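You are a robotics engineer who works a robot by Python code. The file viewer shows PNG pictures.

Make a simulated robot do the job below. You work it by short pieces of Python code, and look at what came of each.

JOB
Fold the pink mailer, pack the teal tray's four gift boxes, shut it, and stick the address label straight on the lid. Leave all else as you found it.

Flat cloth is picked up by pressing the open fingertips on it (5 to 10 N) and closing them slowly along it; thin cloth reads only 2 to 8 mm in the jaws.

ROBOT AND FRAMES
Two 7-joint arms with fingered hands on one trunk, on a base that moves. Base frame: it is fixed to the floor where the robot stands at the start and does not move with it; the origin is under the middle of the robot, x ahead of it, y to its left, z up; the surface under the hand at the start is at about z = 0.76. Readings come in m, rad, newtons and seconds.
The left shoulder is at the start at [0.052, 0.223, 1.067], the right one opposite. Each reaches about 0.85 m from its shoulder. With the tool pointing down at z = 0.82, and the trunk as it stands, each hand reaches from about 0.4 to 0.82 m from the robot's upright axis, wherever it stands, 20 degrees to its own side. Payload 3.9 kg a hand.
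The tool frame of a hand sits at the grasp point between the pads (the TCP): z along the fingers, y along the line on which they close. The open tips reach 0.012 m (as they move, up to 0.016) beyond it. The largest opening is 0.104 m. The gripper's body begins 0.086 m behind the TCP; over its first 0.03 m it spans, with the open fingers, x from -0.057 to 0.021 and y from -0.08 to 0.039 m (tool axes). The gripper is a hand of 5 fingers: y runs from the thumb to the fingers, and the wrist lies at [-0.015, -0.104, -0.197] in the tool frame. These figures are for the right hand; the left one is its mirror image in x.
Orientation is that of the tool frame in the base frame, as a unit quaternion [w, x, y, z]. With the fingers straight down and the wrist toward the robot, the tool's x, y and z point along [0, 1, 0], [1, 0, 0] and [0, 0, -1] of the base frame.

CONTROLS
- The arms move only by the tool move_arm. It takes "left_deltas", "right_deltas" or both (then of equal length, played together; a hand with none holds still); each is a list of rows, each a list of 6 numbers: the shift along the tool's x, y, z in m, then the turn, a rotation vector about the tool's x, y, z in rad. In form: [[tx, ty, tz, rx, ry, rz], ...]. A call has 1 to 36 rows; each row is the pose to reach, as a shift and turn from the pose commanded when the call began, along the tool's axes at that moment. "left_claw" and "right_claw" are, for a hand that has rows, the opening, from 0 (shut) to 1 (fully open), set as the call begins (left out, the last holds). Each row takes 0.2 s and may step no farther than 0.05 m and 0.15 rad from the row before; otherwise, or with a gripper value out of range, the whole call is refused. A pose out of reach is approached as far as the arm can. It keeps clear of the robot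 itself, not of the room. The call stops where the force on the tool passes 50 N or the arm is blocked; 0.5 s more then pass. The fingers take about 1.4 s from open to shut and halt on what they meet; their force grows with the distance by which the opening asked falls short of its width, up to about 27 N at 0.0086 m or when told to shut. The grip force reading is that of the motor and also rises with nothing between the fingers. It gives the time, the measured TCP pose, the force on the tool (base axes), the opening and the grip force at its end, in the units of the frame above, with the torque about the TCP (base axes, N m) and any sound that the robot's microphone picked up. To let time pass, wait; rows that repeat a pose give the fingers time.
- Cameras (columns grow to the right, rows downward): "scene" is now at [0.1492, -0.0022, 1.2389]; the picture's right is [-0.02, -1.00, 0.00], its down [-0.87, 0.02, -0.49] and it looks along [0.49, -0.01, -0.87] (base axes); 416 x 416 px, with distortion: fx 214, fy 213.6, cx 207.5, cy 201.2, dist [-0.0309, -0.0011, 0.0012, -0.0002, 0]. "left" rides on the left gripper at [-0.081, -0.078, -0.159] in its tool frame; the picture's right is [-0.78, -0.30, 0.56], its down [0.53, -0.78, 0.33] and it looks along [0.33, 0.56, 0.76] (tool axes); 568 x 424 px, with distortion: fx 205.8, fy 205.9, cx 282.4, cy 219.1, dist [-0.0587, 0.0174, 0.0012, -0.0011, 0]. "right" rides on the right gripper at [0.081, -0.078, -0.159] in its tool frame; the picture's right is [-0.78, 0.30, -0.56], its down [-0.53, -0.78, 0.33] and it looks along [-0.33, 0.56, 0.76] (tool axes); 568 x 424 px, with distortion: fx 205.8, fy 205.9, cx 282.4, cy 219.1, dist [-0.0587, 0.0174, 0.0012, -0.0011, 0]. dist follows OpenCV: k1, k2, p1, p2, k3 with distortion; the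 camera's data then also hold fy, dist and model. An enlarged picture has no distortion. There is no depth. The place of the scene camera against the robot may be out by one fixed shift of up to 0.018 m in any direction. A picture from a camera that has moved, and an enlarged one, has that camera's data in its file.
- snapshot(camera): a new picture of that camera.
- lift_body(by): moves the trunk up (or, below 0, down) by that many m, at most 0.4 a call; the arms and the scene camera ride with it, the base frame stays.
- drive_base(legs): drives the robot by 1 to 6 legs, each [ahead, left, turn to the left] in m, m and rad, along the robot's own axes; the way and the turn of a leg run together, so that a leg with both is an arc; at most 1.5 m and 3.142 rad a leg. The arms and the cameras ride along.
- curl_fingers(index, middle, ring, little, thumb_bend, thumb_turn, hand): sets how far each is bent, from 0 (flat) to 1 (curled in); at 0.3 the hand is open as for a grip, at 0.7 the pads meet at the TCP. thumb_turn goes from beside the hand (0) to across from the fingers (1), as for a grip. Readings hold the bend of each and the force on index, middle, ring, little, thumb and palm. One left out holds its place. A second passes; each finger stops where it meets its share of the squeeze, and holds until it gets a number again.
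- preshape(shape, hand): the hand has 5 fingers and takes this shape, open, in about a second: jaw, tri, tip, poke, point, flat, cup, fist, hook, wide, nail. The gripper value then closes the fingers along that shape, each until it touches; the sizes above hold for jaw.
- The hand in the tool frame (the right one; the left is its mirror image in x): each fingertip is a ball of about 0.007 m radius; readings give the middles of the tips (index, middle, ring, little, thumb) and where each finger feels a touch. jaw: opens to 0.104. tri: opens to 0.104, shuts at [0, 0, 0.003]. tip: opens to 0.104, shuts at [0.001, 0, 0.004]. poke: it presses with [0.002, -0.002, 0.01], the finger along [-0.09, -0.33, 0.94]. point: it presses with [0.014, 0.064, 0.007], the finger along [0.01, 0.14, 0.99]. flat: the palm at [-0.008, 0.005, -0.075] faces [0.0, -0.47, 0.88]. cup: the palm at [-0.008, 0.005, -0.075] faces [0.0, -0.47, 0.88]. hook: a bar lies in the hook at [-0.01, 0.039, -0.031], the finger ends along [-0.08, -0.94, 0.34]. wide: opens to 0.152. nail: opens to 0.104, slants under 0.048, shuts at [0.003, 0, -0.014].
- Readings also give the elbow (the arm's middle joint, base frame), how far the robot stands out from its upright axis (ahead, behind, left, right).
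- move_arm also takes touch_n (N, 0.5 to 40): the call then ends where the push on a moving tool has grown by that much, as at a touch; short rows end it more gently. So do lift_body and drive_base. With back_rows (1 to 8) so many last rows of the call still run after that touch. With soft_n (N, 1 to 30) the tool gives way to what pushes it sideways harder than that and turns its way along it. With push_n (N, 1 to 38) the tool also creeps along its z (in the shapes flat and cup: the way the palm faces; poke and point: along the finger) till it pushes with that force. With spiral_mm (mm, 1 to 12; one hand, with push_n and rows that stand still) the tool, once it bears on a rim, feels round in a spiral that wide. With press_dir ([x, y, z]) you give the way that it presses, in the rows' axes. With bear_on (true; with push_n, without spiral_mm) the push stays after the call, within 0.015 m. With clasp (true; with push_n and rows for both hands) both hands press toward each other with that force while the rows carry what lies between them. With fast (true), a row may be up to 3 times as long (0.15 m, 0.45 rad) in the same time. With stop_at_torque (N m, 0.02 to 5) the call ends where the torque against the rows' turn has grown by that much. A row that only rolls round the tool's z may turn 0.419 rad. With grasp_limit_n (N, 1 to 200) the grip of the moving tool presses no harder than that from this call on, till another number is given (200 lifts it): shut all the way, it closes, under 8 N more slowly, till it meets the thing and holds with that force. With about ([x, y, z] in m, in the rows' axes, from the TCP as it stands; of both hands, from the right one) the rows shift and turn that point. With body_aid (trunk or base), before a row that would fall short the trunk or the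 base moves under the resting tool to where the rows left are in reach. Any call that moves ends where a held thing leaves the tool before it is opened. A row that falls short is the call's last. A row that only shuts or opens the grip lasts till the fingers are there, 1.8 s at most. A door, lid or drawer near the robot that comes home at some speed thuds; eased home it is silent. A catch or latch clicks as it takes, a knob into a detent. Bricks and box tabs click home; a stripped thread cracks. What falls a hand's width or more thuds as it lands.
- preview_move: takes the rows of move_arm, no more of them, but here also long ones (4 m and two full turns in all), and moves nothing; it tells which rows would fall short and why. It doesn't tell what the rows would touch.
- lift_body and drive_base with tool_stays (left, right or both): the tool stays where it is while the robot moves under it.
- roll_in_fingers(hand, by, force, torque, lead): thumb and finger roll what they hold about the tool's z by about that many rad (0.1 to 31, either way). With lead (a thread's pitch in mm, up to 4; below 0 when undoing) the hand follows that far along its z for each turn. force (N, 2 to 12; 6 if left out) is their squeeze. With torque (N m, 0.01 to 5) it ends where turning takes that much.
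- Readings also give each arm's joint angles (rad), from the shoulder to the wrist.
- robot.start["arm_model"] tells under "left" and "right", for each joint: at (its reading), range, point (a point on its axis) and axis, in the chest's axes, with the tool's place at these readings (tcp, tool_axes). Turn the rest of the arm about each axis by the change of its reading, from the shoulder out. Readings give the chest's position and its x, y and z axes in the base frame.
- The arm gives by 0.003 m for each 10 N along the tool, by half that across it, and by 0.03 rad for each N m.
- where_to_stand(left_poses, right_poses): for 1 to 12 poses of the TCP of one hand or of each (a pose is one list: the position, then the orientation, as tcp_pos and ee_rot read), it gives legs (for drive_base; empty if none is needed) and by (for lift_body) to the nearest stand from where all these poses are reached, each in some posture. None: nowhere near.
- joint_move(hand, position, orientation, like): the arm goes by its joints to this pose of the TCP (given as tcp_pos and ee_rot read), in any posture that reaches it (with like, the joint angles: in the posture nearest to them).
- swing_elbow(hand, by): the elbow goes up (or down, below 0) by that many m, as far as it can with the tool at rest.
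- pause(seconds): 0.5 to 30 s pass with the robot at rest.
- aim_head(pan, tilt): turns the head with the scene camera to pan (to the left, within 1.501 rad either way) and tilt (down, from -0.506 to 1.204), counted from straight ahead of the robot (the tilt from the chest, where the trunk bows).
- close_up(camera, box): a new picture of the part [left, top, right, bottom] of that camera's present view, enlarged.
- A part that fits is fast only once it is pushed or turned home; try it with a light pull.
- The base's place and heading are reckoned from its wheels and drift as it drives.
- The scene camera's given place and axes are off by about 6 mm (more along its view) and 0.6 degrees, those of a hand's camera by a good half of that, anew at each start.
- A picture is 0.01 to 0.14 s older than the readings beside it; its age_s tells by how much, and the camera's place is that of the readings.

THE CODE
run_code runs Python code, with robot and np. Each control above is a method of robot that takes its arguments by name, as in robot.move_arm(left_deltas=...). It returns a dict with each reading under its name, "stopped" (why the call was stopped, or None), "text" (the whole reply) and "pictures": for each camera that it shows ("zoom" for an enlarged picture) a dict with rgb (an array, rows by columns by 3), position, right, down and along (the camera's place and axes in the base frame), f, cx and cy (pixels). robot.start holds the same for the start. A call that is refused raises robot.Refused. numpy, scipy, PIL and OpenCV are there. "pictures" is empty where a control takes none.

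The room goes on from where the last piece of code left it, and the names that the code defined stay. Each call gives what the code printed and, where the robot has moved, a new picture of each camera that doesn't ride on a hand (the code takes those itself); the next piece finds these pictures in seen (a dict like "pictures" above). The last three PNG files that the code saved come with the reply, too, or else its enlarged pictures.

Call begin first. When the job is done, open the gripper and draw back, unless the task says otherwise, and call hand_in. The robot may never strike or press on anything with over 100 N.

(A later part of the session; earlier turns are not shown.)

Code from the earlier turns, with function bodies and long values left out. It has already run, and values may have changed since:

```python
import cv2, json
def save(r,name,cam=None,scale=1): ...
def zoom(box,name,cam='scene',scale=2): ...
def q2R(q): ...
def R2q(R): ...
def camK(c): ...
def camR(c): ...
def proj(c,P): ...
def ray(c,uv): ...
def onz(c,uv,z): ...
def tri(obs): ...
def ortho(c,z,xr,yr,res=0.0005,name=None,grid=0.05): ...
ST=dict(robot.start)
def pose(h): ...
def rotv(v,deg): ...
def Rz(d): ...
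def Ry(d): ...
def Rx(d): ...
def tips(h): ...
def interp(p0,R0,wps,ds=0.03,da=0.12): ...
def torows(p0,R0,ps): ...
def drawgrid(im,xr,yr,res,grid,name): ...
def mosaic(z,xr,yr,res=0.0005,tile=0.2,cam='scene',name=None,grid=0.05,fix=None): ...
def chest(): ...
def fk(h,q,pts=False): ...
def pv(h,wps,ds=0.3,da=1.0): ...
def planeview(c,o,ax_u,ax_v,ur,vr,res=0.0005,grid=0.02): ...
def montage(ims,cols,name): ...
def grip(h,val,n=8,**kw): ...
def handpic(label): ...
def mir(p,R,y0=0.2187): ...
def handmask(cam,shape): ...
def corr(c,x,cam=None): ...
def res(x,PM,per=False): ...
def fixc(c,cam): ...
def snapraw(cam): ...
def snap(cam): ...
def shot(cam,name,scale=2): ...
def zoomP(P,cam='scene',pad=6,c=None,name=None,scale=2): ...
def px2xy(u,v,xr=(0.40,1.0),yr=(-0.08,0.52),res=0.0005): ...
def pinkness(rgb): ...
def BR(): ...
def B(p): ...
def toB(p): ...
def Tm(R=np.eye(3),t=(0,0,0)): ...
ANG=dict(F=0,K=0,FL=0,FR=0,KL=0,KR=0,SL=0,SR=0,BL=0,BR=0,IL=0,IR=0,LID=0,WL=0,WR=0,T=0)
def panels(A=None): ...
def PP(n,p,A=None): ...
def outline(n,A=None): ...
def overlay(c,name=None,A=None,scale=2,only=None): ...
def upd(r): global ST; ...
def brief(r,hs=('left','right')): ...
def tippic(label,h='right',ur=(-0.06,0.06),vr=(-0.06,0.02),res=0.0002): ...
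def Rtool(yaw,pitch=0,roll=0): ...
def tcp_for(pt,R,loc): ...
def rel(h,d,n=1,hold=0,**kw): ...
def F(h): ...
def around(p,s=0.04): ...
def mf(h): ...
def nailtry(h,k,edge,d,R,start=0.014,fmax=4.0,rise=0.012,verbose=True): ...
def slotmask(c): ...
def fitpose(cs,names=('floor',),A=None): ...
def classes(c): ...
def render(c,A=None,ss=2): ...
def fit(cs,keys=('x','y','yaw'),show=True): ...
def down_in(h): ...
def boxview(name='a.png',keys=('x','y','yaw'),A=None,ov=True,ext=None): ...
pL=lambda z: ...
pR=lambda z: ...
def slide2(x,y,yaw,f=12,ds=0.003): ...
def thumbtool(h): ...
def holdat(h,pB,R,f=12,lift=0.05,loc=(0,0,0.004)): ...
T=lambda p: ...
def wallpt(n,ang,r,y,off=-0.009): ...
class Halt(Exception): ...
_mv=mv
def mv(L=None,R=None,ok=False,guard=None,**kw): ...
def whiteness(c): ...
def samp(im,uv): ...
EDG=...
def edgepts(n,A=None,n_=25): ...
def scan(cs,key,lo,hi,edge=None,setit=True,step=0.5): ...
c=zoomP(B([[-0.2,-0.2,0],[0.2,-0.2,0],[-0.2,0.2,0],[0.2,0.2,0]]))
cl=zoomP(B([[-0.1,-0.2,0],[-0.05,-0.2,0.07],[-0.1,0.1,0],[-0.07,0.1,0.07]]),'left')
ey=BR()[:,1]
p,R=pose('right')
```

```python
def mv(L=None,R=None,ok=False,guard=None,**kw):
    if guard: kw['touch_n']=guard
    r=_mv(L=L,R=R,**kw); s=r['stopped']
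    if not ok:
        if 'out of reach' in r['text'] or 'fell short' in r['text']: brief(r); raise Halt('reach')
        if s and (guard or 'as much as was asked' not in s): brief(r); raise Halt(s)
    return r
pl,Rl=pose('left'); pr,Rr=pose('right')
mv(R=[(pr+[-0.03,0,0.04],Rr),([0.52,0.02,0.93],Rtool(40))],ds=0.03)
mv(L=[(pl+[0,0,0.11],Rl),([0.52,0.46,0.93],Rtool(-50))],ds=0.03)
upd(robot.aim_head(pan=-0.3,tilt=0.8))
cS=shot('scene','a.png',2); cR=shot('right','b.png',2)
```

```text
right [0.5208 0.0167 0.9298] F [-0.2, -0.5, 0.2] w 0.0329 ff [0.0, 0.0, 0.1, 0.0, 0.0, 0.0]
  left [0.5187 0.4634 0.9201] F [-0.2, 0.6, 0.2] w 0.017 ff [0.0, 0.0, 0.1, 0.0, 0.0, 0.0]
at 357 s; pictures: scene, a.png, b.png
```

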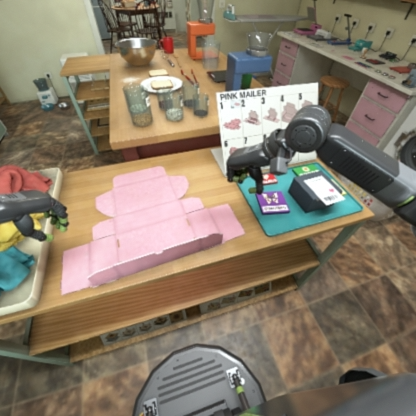

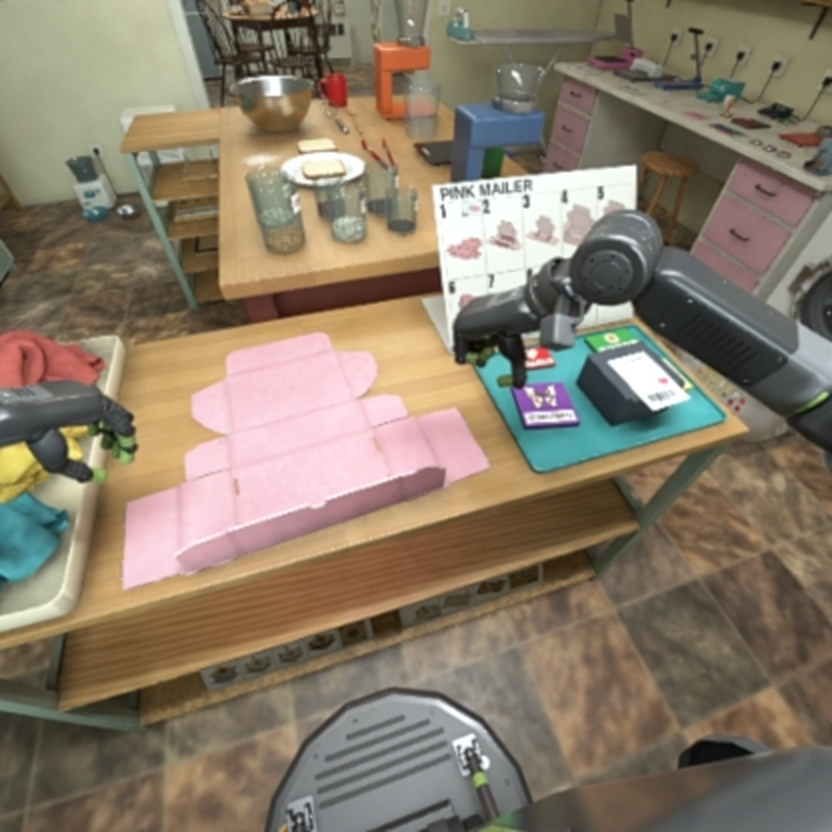

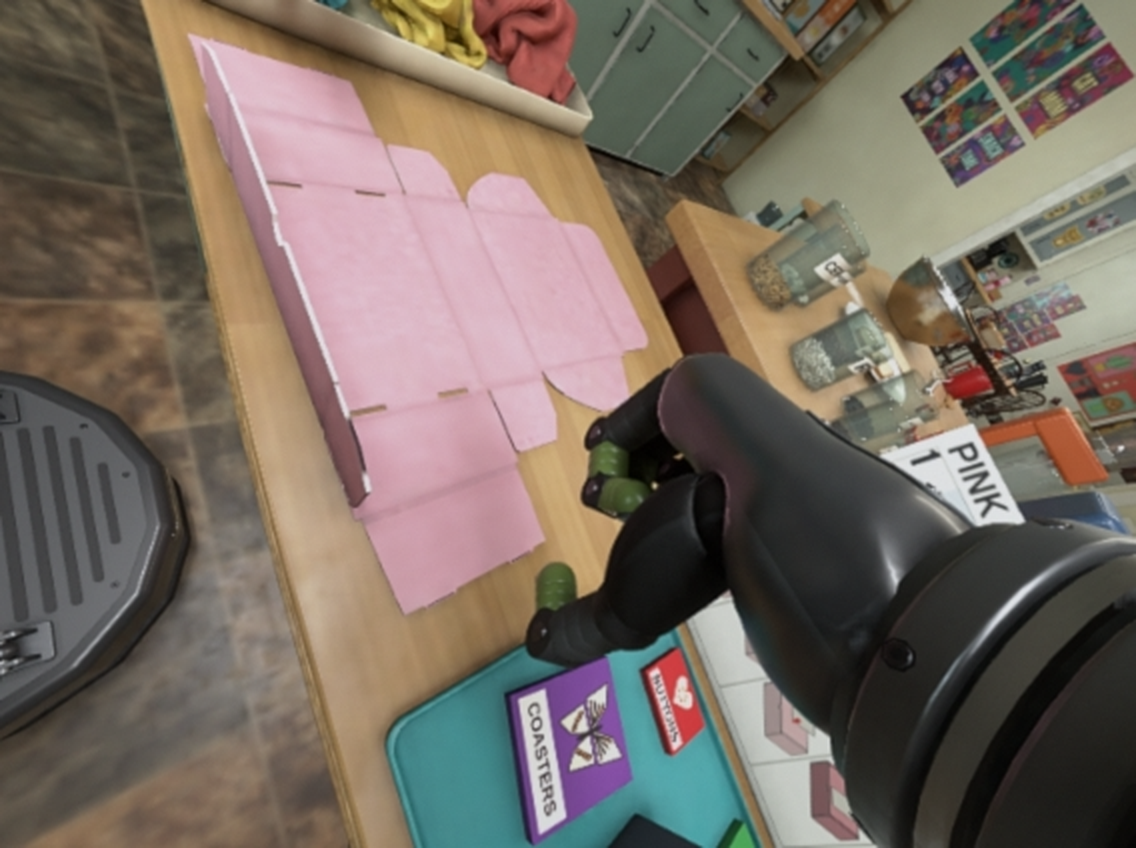

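```python
print('card TL',tri([(cS,[433/2,186/2]),(cR,[972/2,425/2])]))
print('base front',[onz(cR,[[188/2,520/2]],z) for z in(0.1,0.2,0.3)],[onz(cS,[[400/2,688/2]],z) for z in(0.1,0.2,0.3)])
print('shelf',[onz(cS,[[330/2,680/2],[62/2,705/2]],z) for z in(0.0,0.1,0.2,0.45)])
print('cloth tray',onz(cS,[[78/2,610/2],[122/2,340/2]],0.76),onz(cS,[[78/2,610/2],[122/2,340/2]],0.80))
r=upd(robot.drive_base(legs=[[0.055,0.0,0.0]])); brief(r); print(ST['robot x, y, heading'],ST['chest position'])
upd(robot.aim_head(pan=0.0,tilt=0.95))
c=boxview(); scan(c,'F',80,105)
```

```text
card TL (array([ 0.8852, -0.0415,  1.026 ]), [0.0004298077270855743, 0.00042980772708548734])
base front [array([[0.3216, 0.2363, 0.1   ]]), array([[0.3306, 0.2143, 0.2   ]]), array([[0.3396, 0.1924, 0.3   ]])] [array([[0.322 , 0.1869, 0.1   ]]), array([[0.3098, 0.1893, 0.2   ]]), array([[0.2976, 0.1917, 0.3   ]])]
shelf [array([[0.4054, 0.3566, 0.    ],
       [0.5406, 1.0332, 0.    ]]), array([[0.3878, 0.346 , 0.1   ],
       [0.5128, 0.9717, 0.1   ]]), array([[0.3702, 0.3355, 0.2   ],
       [0.485 , 0.9102, 0.2   ]]), array([[0.3263, 0.3092, 0.45  ],
       [0.4156, 0.7565, 0.45  ]])]
cloth tray [[0.4336 0.5656 0.76  ]
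 [0.9719 0.5799 0.76  ]] [[0.4152 0.5411 0.8   ]
 [0.9155 0.5544 0.8   ]]
  left [0.5768 0.4631 0.9194] F [-0.1, -0.2, -0.4] w 0.017 ff [0.1, 0.0, 0.1, 0.0, 0.1, 0.0]
  right [0.5784 0.0183 0.9286] F [-0.6, -0.8, -0.2] w 0.0329 ff [0.1, 0.1, 0.0, 0.0, 0.0, 0.1]
[0.1122, 0.2562, -0.002] [0.1019, 0.2566, 1.1479]
fit {'x': 0.5289, 'y': 0.2554, 'yaw': 4.0344} cost 253
F [(np.float64(92.8), 75)]
at 359 s; pictures: scene, a.png
```

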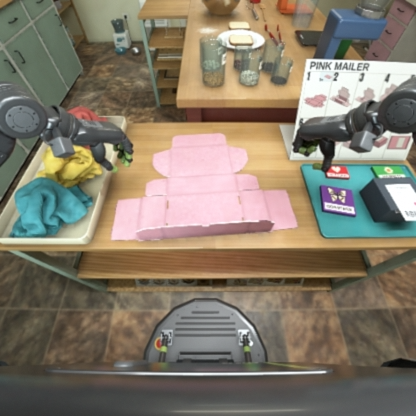

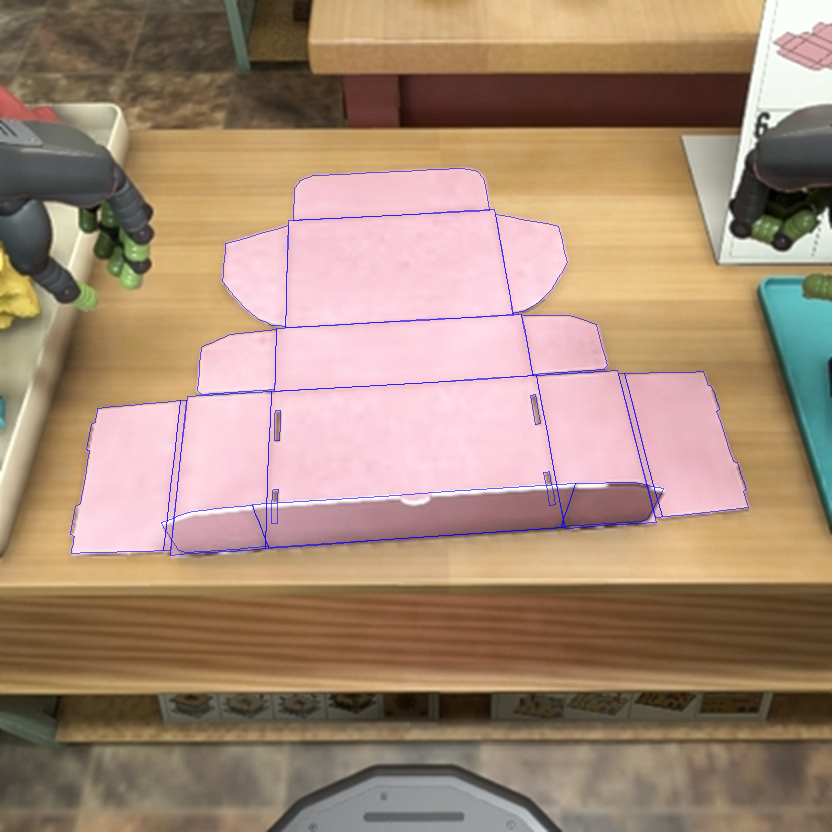

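```python
MCP=np.array([[0.006,0.033,-0.083],[-0.011,0.036,-0.085],[-0.028,0.033,-0.088],[-0.043,0.027,-0.092]])
FLN=np.array([[.047,.027,.018],[.052,.029,.019],[.047,.027,.018],[.038,.022,.017]])
def hand_spheres(h,tp=None):
    tp=np.array(tp if tp is not None else ST[h+'_fingertips'],float).copy()
    if h=='left': tp[:,0]*=-1
    S=[];N=[]
    for k in range(4):
        m=MCP[k]; t=tp[k]; L=FLN[k]; d=np.linalg.norm((t-m)[1:]); best=None
        bs=np.radians(np.arange(0,110,1.0)); e=L[0]+L[1]*np.exp(1j*bs)+L[2]*np.exp(1j*bs*1.75); i=np.argmin(abs(abs(e)-d)); b=bs[i]
        rot=complex(*(t-m)[1:])/e[i]; J=[0,L[0]*rot,(L[0]+L[1]*np.exp(1j*b))*rot,e[i]*rot]
        J=[np.array([m[0]+(t[0]-m[0])*f,m[1]+j.real,m[2]+j.imag]) if j!=0 else m for j,f in zip(J,(0,.5,.8,1))]
        for a,b_,n,r in((J[0],J[1],5,.009),(J[1],J[2],3,.008),(J[2],J[3],2,.0075)):
            for f in np.arange(n)/n: S.append(np.r_[a+(b_-a)*f,r]); N.append('f%d'%k)
        S.append(np.r_[t,.007]); N.append('tip%d'%k)
        for f in np.linspace(0.1,1,5): S.append(np.r_[m+(np.array([m[0]*0.7-0.005,-0.045,-0.135])-m)*f,.012+.006*f]); N.append('palm')
    b=np.array([0.002,-0.033,-0.10]); t=tp[4]; d=np.linalg.norm(t-b); u=(t-b)/d
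    out=np.array([0,-1,0.]) if t[0]<0.01 else np.array([1.,0,0.2]); out=out-u*(out@u); out/=np.linalg.norm(out)
    bul=np.sqrt(max(0.110**2-d*d,0))*0.45
    for f in np.linspace(0,0.92,12): S.append(np.r_[b+(t-b)*f+out*bul*np.interp(f,[0,.45,.8,1],[0,.7,1,0]),np.interp(f,[0,.3,.5,1],[.015,.015,.010,.0075])]); N.append('th')
    S.append(np.r_[t,.007]); N.append('tip4')
    for p,r,n in(([-0.015,-0.06,-0.15],.04,'flange'),([-0.015,-0.08,-0.172],.04,'flange'),([-0.015,-0.104,-0.197],.058,'wrist'),([0.081,-0.078,-0.159],.025,'cam'),([0.045,-0.088,-0.175],.015,'cam')):
        S.append(np.r_[p,r]); N.append(n)
    S=np.array(S)
    if h=='left': S[:,0]*=-1
    return S,N
def world_spheres(h,p=None,R=None,tp=None,elbow=None):
    if p is None: p,R=pose(h)
    S,N=hand_spheres(h,tp); W=S.copy(); W[:,:3]=p+S[:,:3]@R.T
    if elbow is not None:
        w=W[N.index('wrist'),:3]; ex_=[np.r_[w+(np.array(elbow)-w)*f,0.048] for f in np.linspace(0.15,1,7)]; W=np.r_[W,ex_]; N=N+['forearm']*7
    return W,N
def polydist(X,T,o):
    l=(X-T[:3,3])@T[:3,:3]; o=np.array(o); a=o; b=np.roll(o,-1,0); ab=b-a
    t=np.clip(((l[:,None,:2]-a)*ab).sum(-1)/(ab**2).sum(-1),0,1); d2=np.linalg.norm(l[:,None,:2]-(a+t[...,None]*ab),axis=-1).min(1)
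    cont=o.astype(np.float32)*1000; ins=np.array([cv2.pointPolygonTest(cont,(float(q[0]*1000),float(q[1]*1000)),False)>0 for q in l]); d2[ins]=0
    return np.hypot(d2,np.maximum(abs(l[:,2]+0.001)-0.001,0))
def boxdist(X,lo,hi): return np.linalg.norm(np.maximum(np.maximum(np.array(lo)-X,X-np.array(hi)),0),axis=1)
OBS={'table':([0.418,-0.485,0.72],[0.946,0.85,0.760]),'clothtray':([0.42,0.548,0.76],[0.94,0.85,0.802]),'cloth':([0.44,0.58,0.76],[0.92,0.85,0.87]),'tray':([0.44,-0.47,0.76],[0.73,-0.07,0.785]),'disp':([0.46,-0.37,0.76],[0.61,-0.235,0.845])}
a_=np.array([0.145,0,0.266]); a_/=np.linalg.norm(a_); CARD=(Tm(np.c_[a_,[0,1,0],np.cross(a_,[0,1,0])],[0.74,0,0.76]),[(0,-0.47),(0.305,-0.47),(0.305,-0.04),(0,-0.04)])
def clear(h,p=None,R=None,A=None,tp=None,other=True,lim=0.012,skip=(),ret=False):
    W,N=world_spheres(h,p,R,tp); X,r=W[:,:3],W[:,3]; keep=np.array([n not in skip for n in N]); out=[]
    def add(nm,d):
        d=np.where(keep,d-r,9); i=d.argmin(); out.append((round(float(d[i])*1000),nm,N[i]))
    for n,(T,o) in panels(A).items():
        if not n.startswith('slot'): add(n,polydist(X,T,o))
    for n,(lo,hi) in OBS.items(): add(n,boxdist(X,lo,hi))
    add('card',polydist(X,*CARD))
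    if other is not False:
        oh='left' if h=='right' else 'right'
        V,M=world_spheres(oh,elbow=ST[oh+'_elbow']) if other is True else world_spheres(oh,*other)
        D=np.linalg.norm(X[:,None]-V[None,:,:3],axis=-1)-V[None,:,3]; j=np.unravel_index((D-r[:,None]).argmin(),D.shape)[1]; add('other:'+M[j],D.min(1))
    out=sorted(o for o in out if o[0]<lim*1000)
    cp,cR=chest(); sh=cp+cR@np.array([0.038,0.223 if h=='left' else -0.223,0]); reach=np.linalg.norm(X[N.index('wrist')]-sh)
    if ret: return out,reach
    print(h,'reach %.3f'%reach,out)
upd(robot.preshape(shape='flat',hand='right')); thumbtool('left')
mR=np.array(ST['right_fingertips'][1]); thL=np.array(ST['left_fingertips'][4]); print(ST['right_fingertips'])
for yaw,pit,tx in((0,-8,0.012),(10,-8,0.012),(0,-5,0.02),(0,-12,0.005)):
    R=Rtool(yaw,pit); p=tcp_for(B([tx,0.0,0.007]),R,mR); print(yaw,pit,tx); clear('right',p,R,{'K':130},other=False,lim=0.02,skip=('tip1','f1')); pv('right',(p,R))
R=Rtool(-72,12); p=tcp_for(B([0.215,0.18,0.007]),R,thL); clear('left',p,R,other=False,lim=0.02); pv('left',(p,R))
```

```text
[[-0.0048, -0.0099, -0.0524], [0.0087, -0.0035, -0.0473], [0.0256, -0.0071, -0.0557], [0.037, -0.0076, -0.0625], [0.0004, -0.0329, -0.0123]] [0.97, 0.93, 0.95, 0.96, 0.38, 1.0]
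[[0.0126, 0.0958, -0.0234], [-0.0101, 0.1056, -0.0188], [-0.0313, 0.0967, -0.0239], [-0.0546, 0.0747, -0.037], [0.0403, 0.0559, -0.0471]]
0 -8 0.012
right reach 0.346 [(-7, 'F', 'th'), (6, 'floor', 'tip0'), (8, 'table', 'tip0'), (9, 'T', 'wrist')]
right every row is in reach
10 -8 0.012
right reach 0.333 [(-9, 'F', 'th'), (6, 'T', 'wrist'), (6, 'floor', 'tip0'), (8, 'table', 'tip0'), (19, 'LID', 'f3')]
right every row is in reach
0 -5 0.02
right reach 0.350 [(-10, 'F', 'th'), (5, 'floor', 'tip0'), (7, 'table', 'tip0'), (12, 'T', 'wrist'), (18, 'LID', 'f0')]
right every row is in reach
0 -12 0.005
right reach 0.346 [(-5, 'F', 'th'), (3, 'T', 'wrist'), (7, 'floor', 'tip0'), (9, 'table', 'tip0')]
right every row is in reach
left reach 0.609 [(2, 'table', 'tip4'), (8, 'WL', 'tip4'), (11, 'cloth', 'wrist')]
left every row is in reach
at 366 s; pictures: scene
```

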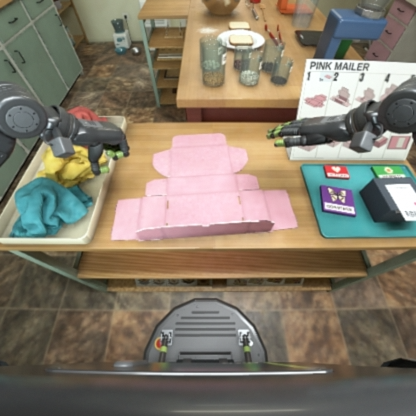

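```python
def minclear(h,p,R,As,skip=(),ign=('floor','table'),other=False,tp=None):
    m=99
    for A in As:
        out,reach=clear(h,p,R,A,tp=tp,other=other,lim=0.04,skip=skip,ret=True)
        for d,n,k in out:
            if n in ign: d=d+12
            m=min(m,d)
    return m,reach
def holdcost(v,ty):
    yaw,pit,roll,tx=v*np.array([20,10,20,0.02]); R=Rtool(yaw,pit,roll); p=tcp_for(B([tx,ty,0.007]),R,mR)
    m,reach=minclear('right',p,R,[{'K':128,'LID':8}],skip=('tip1','f1'))
    return -m+300*max(0,0.31-reach)*10+0.5*abs(v[2])
from scipy.optimize import differential_evolution
for ty in(0.0,-0.05,-0.09):
    s=differential_evolution(holdcost,[(-1,5),(-3,1.5),(-2,2),(-2.5,2.5)],args=(ty,),maxiter=14,popsize=8,seed=1,polish=False)
    yaw,pit,roll,tx=s.x*np.array([20,10,20,0.02]); R=Rtool(yaw,pit,roll); print(ty,np.round([yaw,pit,roll,tx],3),end=' ')
    clear('right',tcp_for(B([tx,ty,0.007]),R,mR),R,{'K':128,'LID':8},other=False,lim=0.02,skip=('tip1','f1'))
```

```text
0.0 [50.873 12.289 39.674  0.011] right reach 0.467 [(-8, 'floor', 'f3'), (-8, 'table', 'f3'), (0, 'FR', 'flange'), (6, 'F', 'th'), (8, 'WR', 'flange'), (14, 'SR', 'palm'), (17, 'K', 'f3')]
-0.05 [64.878  9.026 24.123 -0.003] right reach 0.462 [(-6, 'floor', 'tip3'), (-4, 'table', 'tip3'), (6, 'F', 'th'), (6, 'FR', 'th'), (6, 'KR', 'f3'), (9, 'K', 'f3'), (9, 'SR', 'f3'), (10, 'WR', 'palm'), (18, 'LID', 'f2')]
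-0.09 [ 34.126 -21.247   8.029  -0.032] right reach 0.313 [(3, 'F', 'f0'), (3, 'WR', 'palm'), (5, 'floor', 'tip2'), (6, 'SR', 'tip2'), (7, 'table', 'tip2'), (10, 'FR', 'f0')]
at 366 s; pictures: none, as the robot has not moved
```

```python
upd(robot.preshape(shape='jaw',hand='right')); grip('right',0.15,8)
Rh=Rtool(85); clear('right',tcp_for(B([-0.02,-0.01,0.007]),Rh,(0,0,0.004)),Rh,{'K':95},lim=0.02)
def holdat(h,pB,R,f=12,lift=0.05,loc=(0,0,0.004)):
    key='L' if h=='left' else 'R'; p,R0=pose(h); t=lambda z:tcp_for(B([pB[0],pB[1],z]),R,loc)
    top=max(p[2],t(lift)[2])
    mv(**{key:[([p[0],p[1],top],R0),(np.r_[t(lift)[:2],top],R)]},ds=0.025,da=0.1,hold=1,quiet=True)
    mv(**{key:(t(0.02),R)},ds=0.015,hold=1,quiet=True)
    mv(**{key:(t(0.0),R)},ds=0.004,touch_n=1.5,quiet=True)
    r=upd(robot.move_arm(**{h+'_deltas':[[0]*6]*8},push_n=f,bear_on=True,press_dir=down_in(h))); brief(r,[h])
holdat('right',(-0.02,-0.01),Rh,f=22,lift=0.11)
ey=BR()[:,1]; ex=BR()[:,0]
RtL=Rtool(-72,8); TL=lambda p:(tcp_for(p,RtL,thL),RtL)
mv(L=[TL(B([0.215,0.183,0.12])),TL(B([0.215,0.183,0.022]))],ds=0.025,da=0.1,hold=1)
mv(L=TL(B([0.215,0.183,0.0])),ds=0.003,touch_n=1.5); print(toB(tips('left')[4]))
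for i in range(12):
    rel('left',-ey*0.002,1,hold=3,push_n=2.0,press_dir=down_in('left')); print(toB(tips('left')[4]),mf('left')@BR(),ST['left_finger forces'][4])
    if mf('left')@ey>2.2 or toB(tips('left')[4])[1]<0.166: break
zoomP(around(tips('left')[4],0.035),'left',name='a.png',scale=1.5)
zoomP(around(tips('left')[4],0.05),'scene',name='b.png',scale=2)
```

```text
right reach 0.437 [(0, 'floor', 'tip0'), (2, 'table', 'tip0'), (11, 'LID', 'wrist'), (12, 'T', 'wrist'), (12, 'WR', 'wrist')]
  right [0.51   0.2445 0.7723] F [0.5, -1.8, 16.5] w 0.0155 ff [5.4, 2.9, 0.0, 0.0, 8.5, 0.0]
  left [0.7429 0.4215 0.7786] F [-0.2, -0.4, -0.4] w 0.0325 ff [0.0, 0.0, 0.1, 0.0, 0.1, 0.0]
stopped in row 8 (left hand): the force on the tool changed by as much as was asked; the commanded pose now lies on the row's line, as far along as the tool got
  left [0.7442 0.4214 0.7605] F [0.0, -0.2, 0.8] w 0.0323 ff [0.0, 0.0, 0.1, 0.0, 0.8, 0.0]
[0.2161 0.1832 0.0061]
[0.2154 0.181  0.0051] [-0.2093  0.5862  1.94  ] 2.6
[0.2144 0.1804 0.0047] [-0.0574  0.4652  2.23  ] 2.1
[0.2148 0.1774 0.0049] [-0.0008  0.8421  1.93  ] 1.7
[0.2153 0.1756 0.0049] [-0.0513  0.8357  2.06  ] 1.8
[0.2161 0.1737 0.006 ] [-0.1002  1.2802  2.2   ] 2.4
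[0.2151 0.1736 0.0061] [-0.9849  2.6659  2.39  ] 4.2
at 393 s; pictures: scene, a.png, b.png
```

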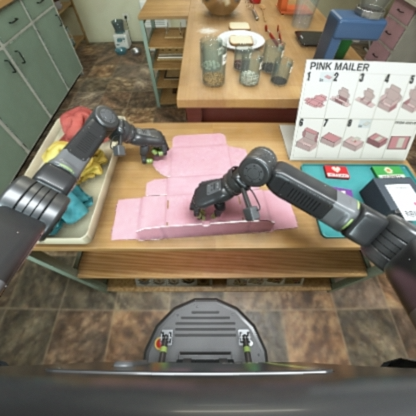

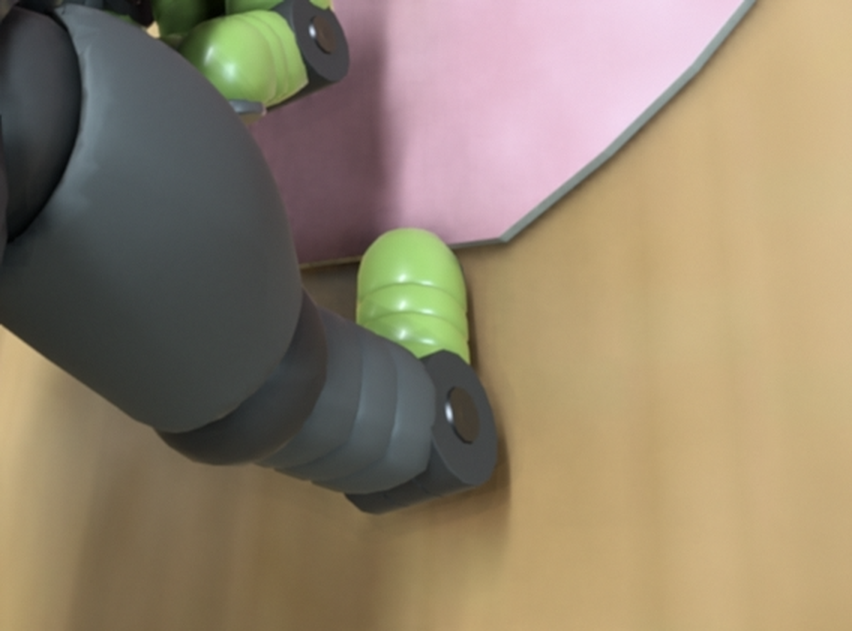

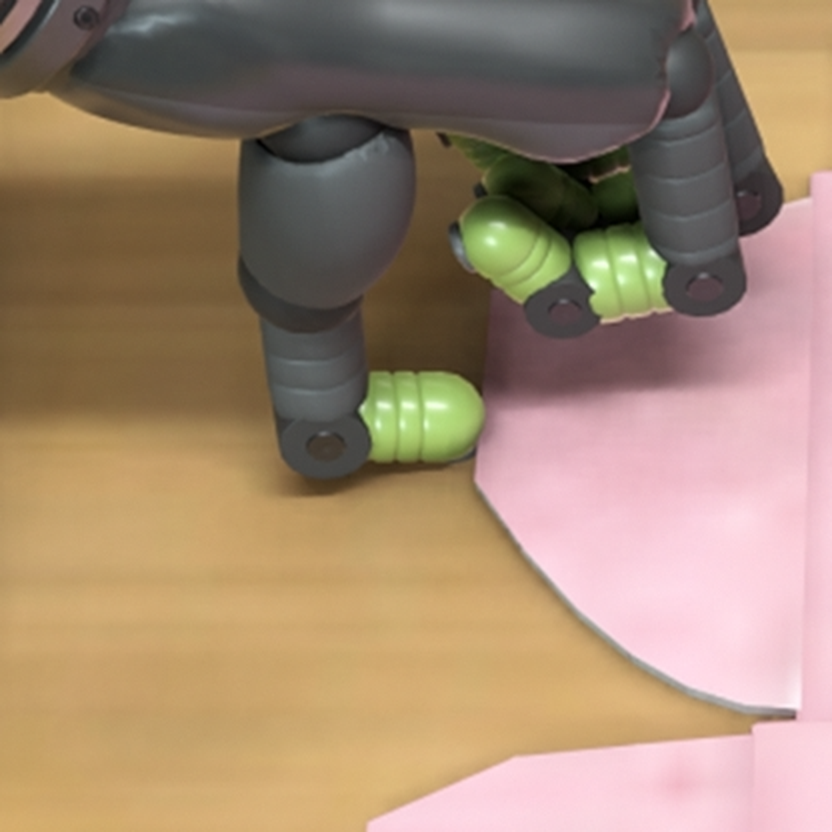

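```python
def dir_in(h,d): return [float(x) for x in pose(h)[1].T@np.array(d,float)]
for i in range(4):
    rel('left',[0,0,0.006],6,hold=2,push_n=3.0,press_dir=dir_in('left',-ey)); print(toB(tips('left')[4]),mf('left')@BR(),ST['left_finger forces'][4])
    if ST['left_finger forces'][4]<0.4: break
zoomP(around(tips('left')[4],0.05),'left',name='a.png',scale=1.5)
c=zoomP(B([[0.05,0.2,0],[0.36,0.2,0],[0.05,-0.1,0],[0.36,-0.1,0.05]])); overlay(c,'b.png')
```

```text
[0.2149 0.1725 0.0126] [-0.0878  2.5926 -0.55  ] 4.1
[0.2156 0.171  0.0166] [-0.0478  2.4494 -0.29  ] 4.5
[0.2158 0.17   0.0239] [-0.2339  2.653  -0.79  ] 4.5
[0.2154 0.1695 0.0283] [-0.2345  2.5027 -1.08  ] 4.5
at 402 s; pictures: scene, a.png, b.png
```

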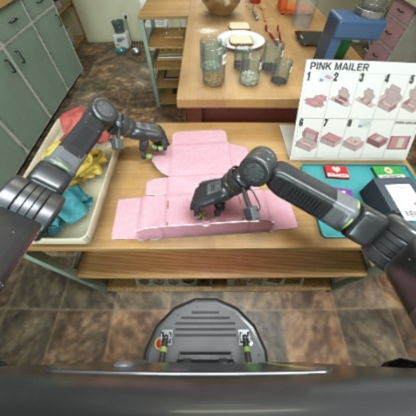

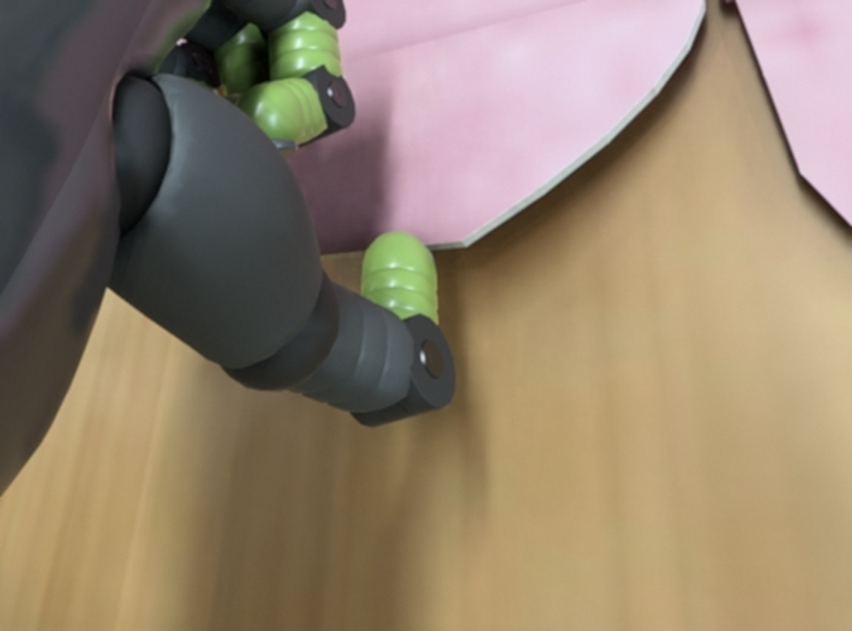

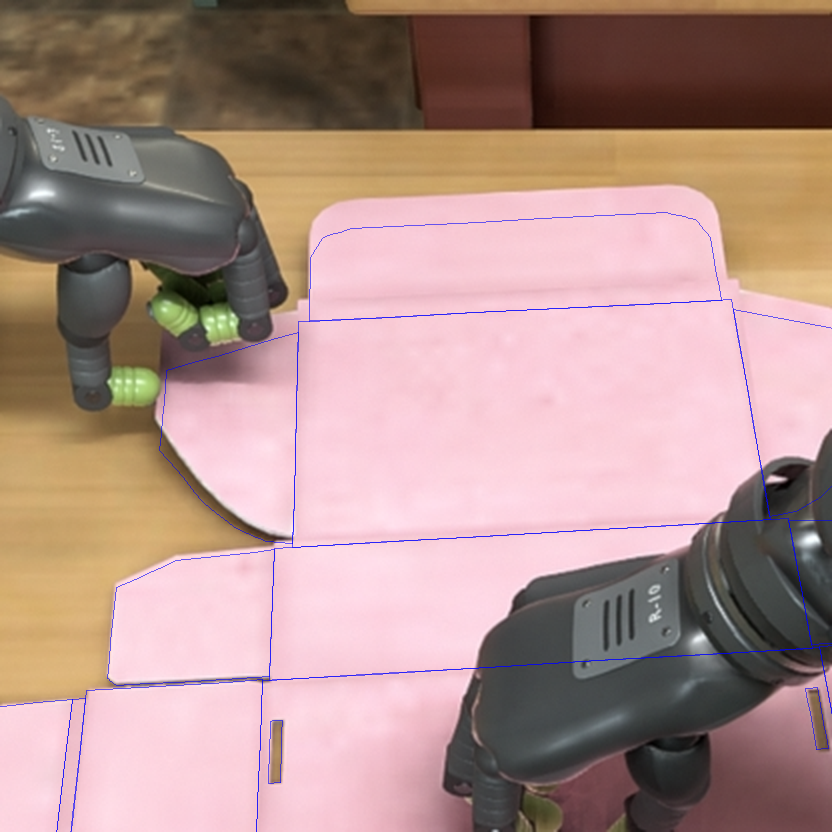

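```python
def rotB(axis,deg): return rotv(BR()@np.array(axis,float),deg)
def arc_step(h,c,axis,deg,n,turn=1.0,k=4,**kw):
    """swing fingertip k about the line through c (box frame), relative rows from the commanded pose"""
    p,R=pose(h); loc=np.array(ST[h+'_fingertips'][k]); t=p+R@loc; c=B(c); ps=[]
    for i in range(1,n+1):
        R1=rotB(axis,deg*i/n*turn)@R; ps.append((c+rotB(axis,deg*i/n)@(t-c)-R1@loc,R1))
    rows=torows(p,R,ps); rows+=[rows[-1]]*2
    r=upd(robot.move_arm(**{h+'_deltas':rows},**kw))
    if r['stopped'] or 'out of reach' in r['text']: brief(r); raise Halt('arc')
    return r
for i in range(6):
    arc_step('left',[0.085,0,0.005],[0,-1,0],4,6,turn=1.2,push_n=3.0,press_dir=dir_in('left',-ey)); q=toB(tips('left')[4]); print(q,mf('left')@BR(),ST['left_finger forces'])
    if ST['left_finger forces'][4]<0.4 or q[1]<0.155: break
zoomP(around(tips('left')[4],0.05),'left',name='a.png',scale=1.5)
c=zoomP(B([[0.05,0.2,0],[0.36,0.2,0.15],[0.05,-0.1,0],[0.36,-0.1,0.15]])); overlay(c,'b.png',{'K':20,'LID':10,'WL':20})
```

```text
[0.2133 0.1687 0.0371] [-0.2137  2.3709 -1.32  ] [0.0, 0.0, 0.0, 0.0, 3.9, 0.0]
[0.2097 0.1677 0.0459] [ 0.2332  2.169  -0.7   ] [0.1, 0.0, 0.0, 0.0, 3.1, 0.0]
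[0.2074 0.1652 0.0542] [ 0.5296  2.108  -1.01  ] [0.0, 0.0, 0.0, 0.0, 2.6, 0.0]
[0.2032 0.1615 0.0613] [ 0.8204  1.2554 -0.9   ] [0.0, 0.1, 0.1, 0.1, 1.9, 0.1]
[0.1992 0.1571 0.0705] [ 0.8283  1.0844 -1.12  ] [0.0, 0.0, 0.1, 0.0, 1.7, 0.0]
[0.1936 0.1535 0.078 ] [ 0.6148  0.899  -1.28  ] [0.0, 0.0, 0.1, 0.0, 1.7, 0.1]
at 415 s; pictures: scene, a.png, b.png
```

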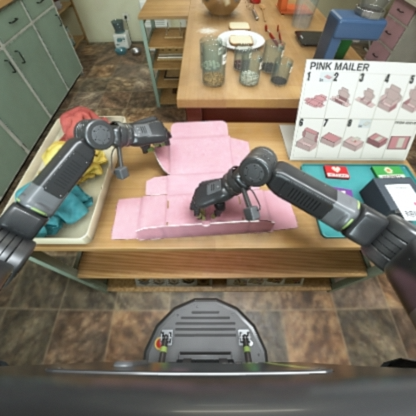

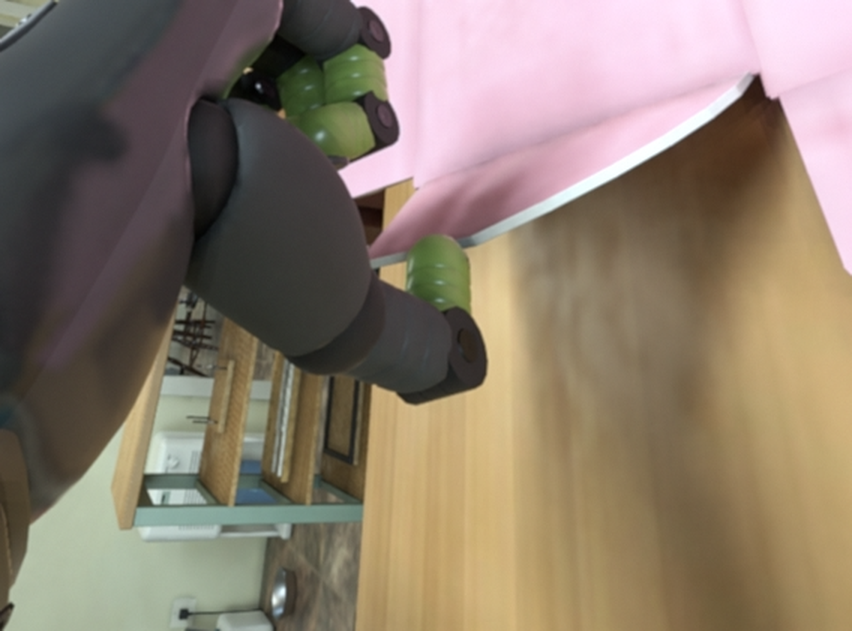

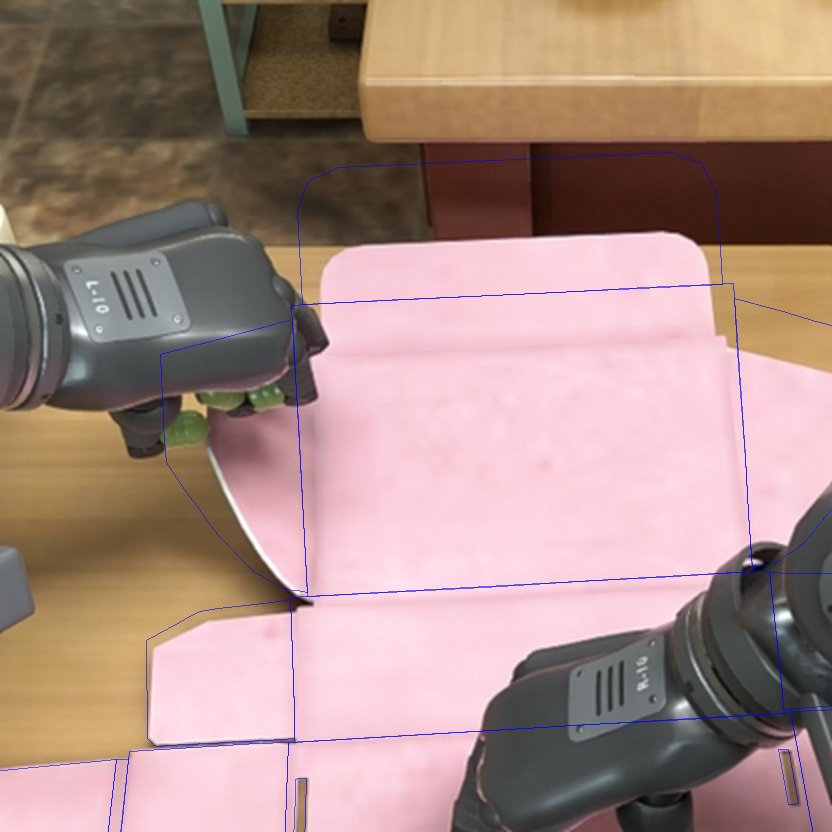

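```python
rel('left',-ey*0.004+[0,0,0.002],3,hold=2); print(toB(tips('left')[4]),mf('left')@BR())
mv(L=[TL(B([0.212,0.172,0.055])),TL(B([0.215,0.195,0.045]))],ds=0.006,da=0.06,hold=2)
EDG['WL']=[((.012,-.004),(.025,-.012)),((.025,-.012),(.04,-.028)),((.04,-.028),(.0615,-.061)),((.0615,-.061),(.0615,-.111))]
EDG['WR']=[tuple((u,-v) for u,v in e) for e in EDG['WL']]
ANG.update(K=1,LID=1,WL=20)
c=zoomP(B([[0.05,0.2,0],[0.36,0.2,0.05],[0.05,-0.1,0],[0.36,-0.1,0.05]])); cl=zoomP(B([[0.12,0.2,0],[0.3,0.2,0.0],[0.12,0.08,0],[0.3,0.08,0.0]]),'left')
fit([c,cl],('K','LID','WL')); overlay(c,'a.png'); overlay(cl,'b.png',scale=1.5)
```

```text
[0.1946 0.1498 0.0806] [ 0.4907  0.9879 -1.37  ]
  left [0.7414 0.4316 0.7994] F [-0.1, 0.0, 0.9] w 0.0324 ff [0.1, 0.0, 0.0, 0.0, 0.0, 0.1]
fit {'K': 0.2004, 'LID': 0.0469, 'WL': 29.0328} cost 2353
at 419 s; pictures: scene, a.png, b.png
```

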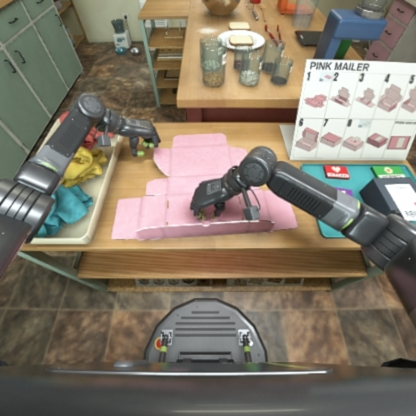

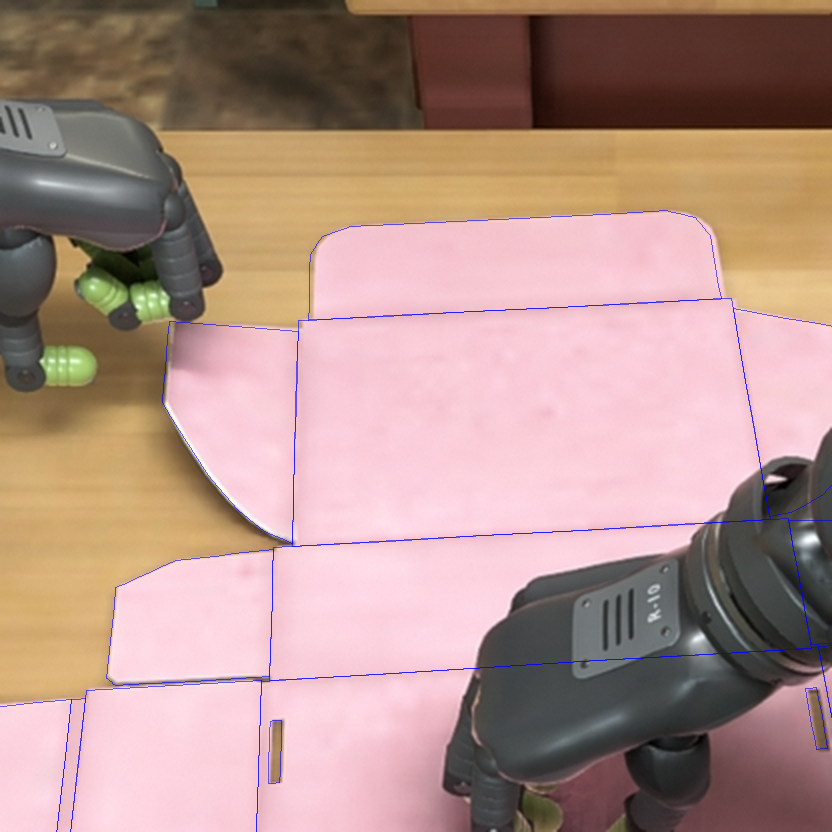

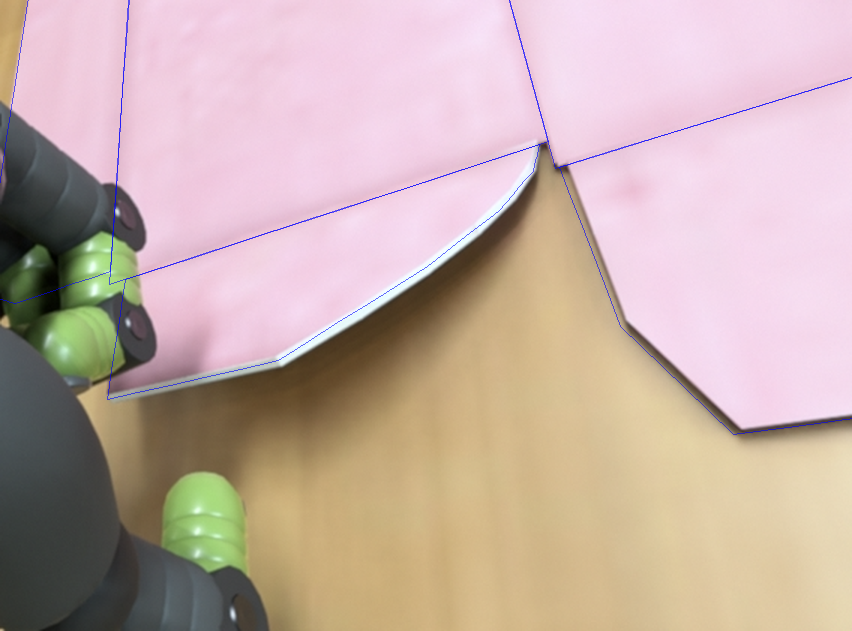

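```python
mv(L=TL(B([0.22,0.195,0.07])),ds=0.015,quiet=True)
upd(robot.curl_fingers(index=0.0,middle=0.0,ring=0.0,little=0.0,hand='left')); upd(robot.pause(seconds=2.0)); print(ST['left_fingertips'],ST['left_bend'])
thL=np.array(ST['left_fingertips'][4]); RtL=Rtool(-75,14)
for q in([0.225,0.18,0.02],[0.225,0.18,0.009],[0.225,0.142,0.009]): clear('left',*TL(B(q)),lim=0.015)
print(onz(cS,[[45/2,335/2]],0.85),ST['left_elbow'])
shot('left','a.png',1.6)
```

```text
[[-0.0103, 0.0753, -0.0126], [0.0114, 0.076, -0.0067], [0.0295, 0.0672, -0.0118], [0.0481, 0.054, -0.0269], [-0.0001, -0.0333, -0.0124]] [0.2, 0.2, 0.26, 0.35, 0.38, 1.0]
left reach 0.621 []
left reach 0.624 [(4, 'table', 'tip4'), (7, 'cloth', 'wrist')]
left reach 0.623 [(2, 'WL', 'tip4'), (4, 'table', 'tip4')]
[[0.8996 0.6556 0.85  ]] [0.4112, 0.594, 1.0004]
at 423 s; pictures: scene, a.png
```

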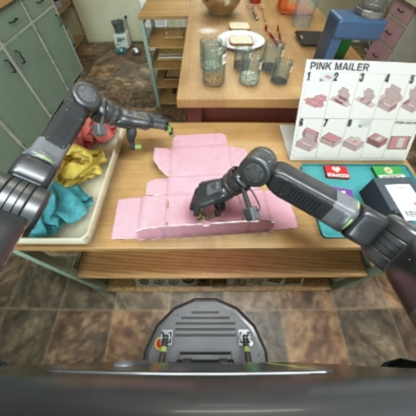

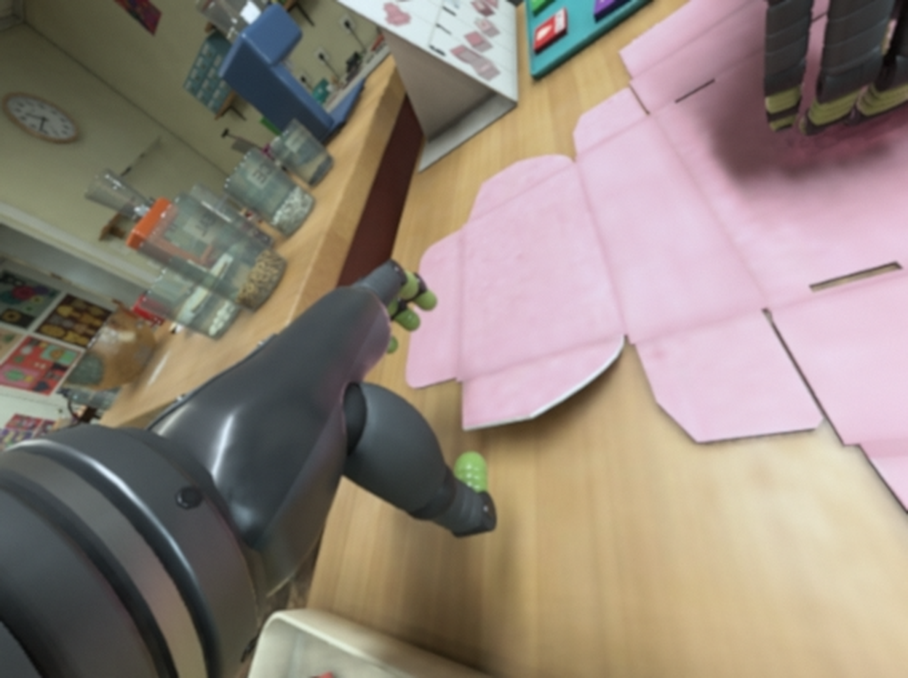

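```python
upd(robot.curl_fingers(index=0.0,middle=0.0,ring=0.0,little=0.0,hand='left')); print(ST['left_bend'])
mv(L=[TL(B([0.222,0.18,0.04]))],ds=0.012,quiet=True)
mv(L=[TL(B([0.222,0.175,0.0085])),TL(B([0.222,0.143,0.0085]))],ds=0.005,guard=4,hold=2); print(toB(tips('left')[4]))
R00=RtL.copy()
def lidpose(th_,y,n):
    d=rotB([0,-1,0],th_); c=B([0.08,0,0]); return (tcp_for(c+d@(B([0.222,y,n])-c),d@R00,thL),d@R00)
for th_,y in((3,0.139),(8,0.136),(14,0.134),(22,0.133),(30,0.133)):
    mv(L=lidpose(th_,y,0.0085),ds=0.005,da=0.04,guard=6,hold=3,quiet=True); print(th_,toB(tips('left')[4]),mf('left')@BR(),ST['left_finger forces'],F('right'))
ANG.update(K=20,LID=8,WL=45)
c=zoomP(B([[0.05,0.2,0],[0.36,0.2,0.15],[0.05,-0.2,0],[0.36,-0.2,0.15]])); cl=zoomP(B([[0.07,0.2,0],[0.25,0.2,0.1],[0.07,0.08,0],[0.25,0.08,0.1]]),'left')
fit([c,cl],('K','LID','WL')); overlay(c,'a.png'); overlay(cl,'b.png',scale=1.5)
```

```text
[0.0, 0.06, 0.09, 0.1, 0.35, 1.0]
  left [0.7515 0.3817 0.7672] F [-0.2, 3.3, 1.5] w 0.1178 ff [0.0, 0.1, 0.0, 0.1, 3.5, 0.1]
[0.2211 0.1473 0.009 ]
3 [0.2235 0.1441 0.0151] [1.0878 4.1939 2.51  ] [0.0, 0.0, 0.0, 0.0, 4.7, 0.1] [-0.6  0.9 20.8]
8 [0.2182 0.1379 0.0272] [ 1.2299  2.229  -0.12  ] [0.1, 0.0, 0.1, 0.1, 2.4, 0.0] [-0.7 -0.3 22.5]
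14 [0.2163 0.133  0.0398] [-0.1655  1.0643 -1.11  ] [0.1, 0.0, 0.0, 0.0, 1.7, 0.0] [-0.8  0.5 20.8]
22 [0.207  0.1363 0.0616] [-0.1087  0.4488 -1.63  ] [0.1, 0.1, 0.0, 0.0, 1.8, 0.0] [ 0.  -0.5 21.1]
30 [0.1992 0.1337 0.0785] [ 0.4195  0.9729 -2.31  ] [0.1, 0.0, 0.1, 0.1, 1.9, 0.0] [ 0.   0.  22.1]
fit {'K': -3.6442, 'LID': 39.8964, 'WL': 61.6279} cost 47712
at 438 s; pictures: scene, a.png, b.png
```

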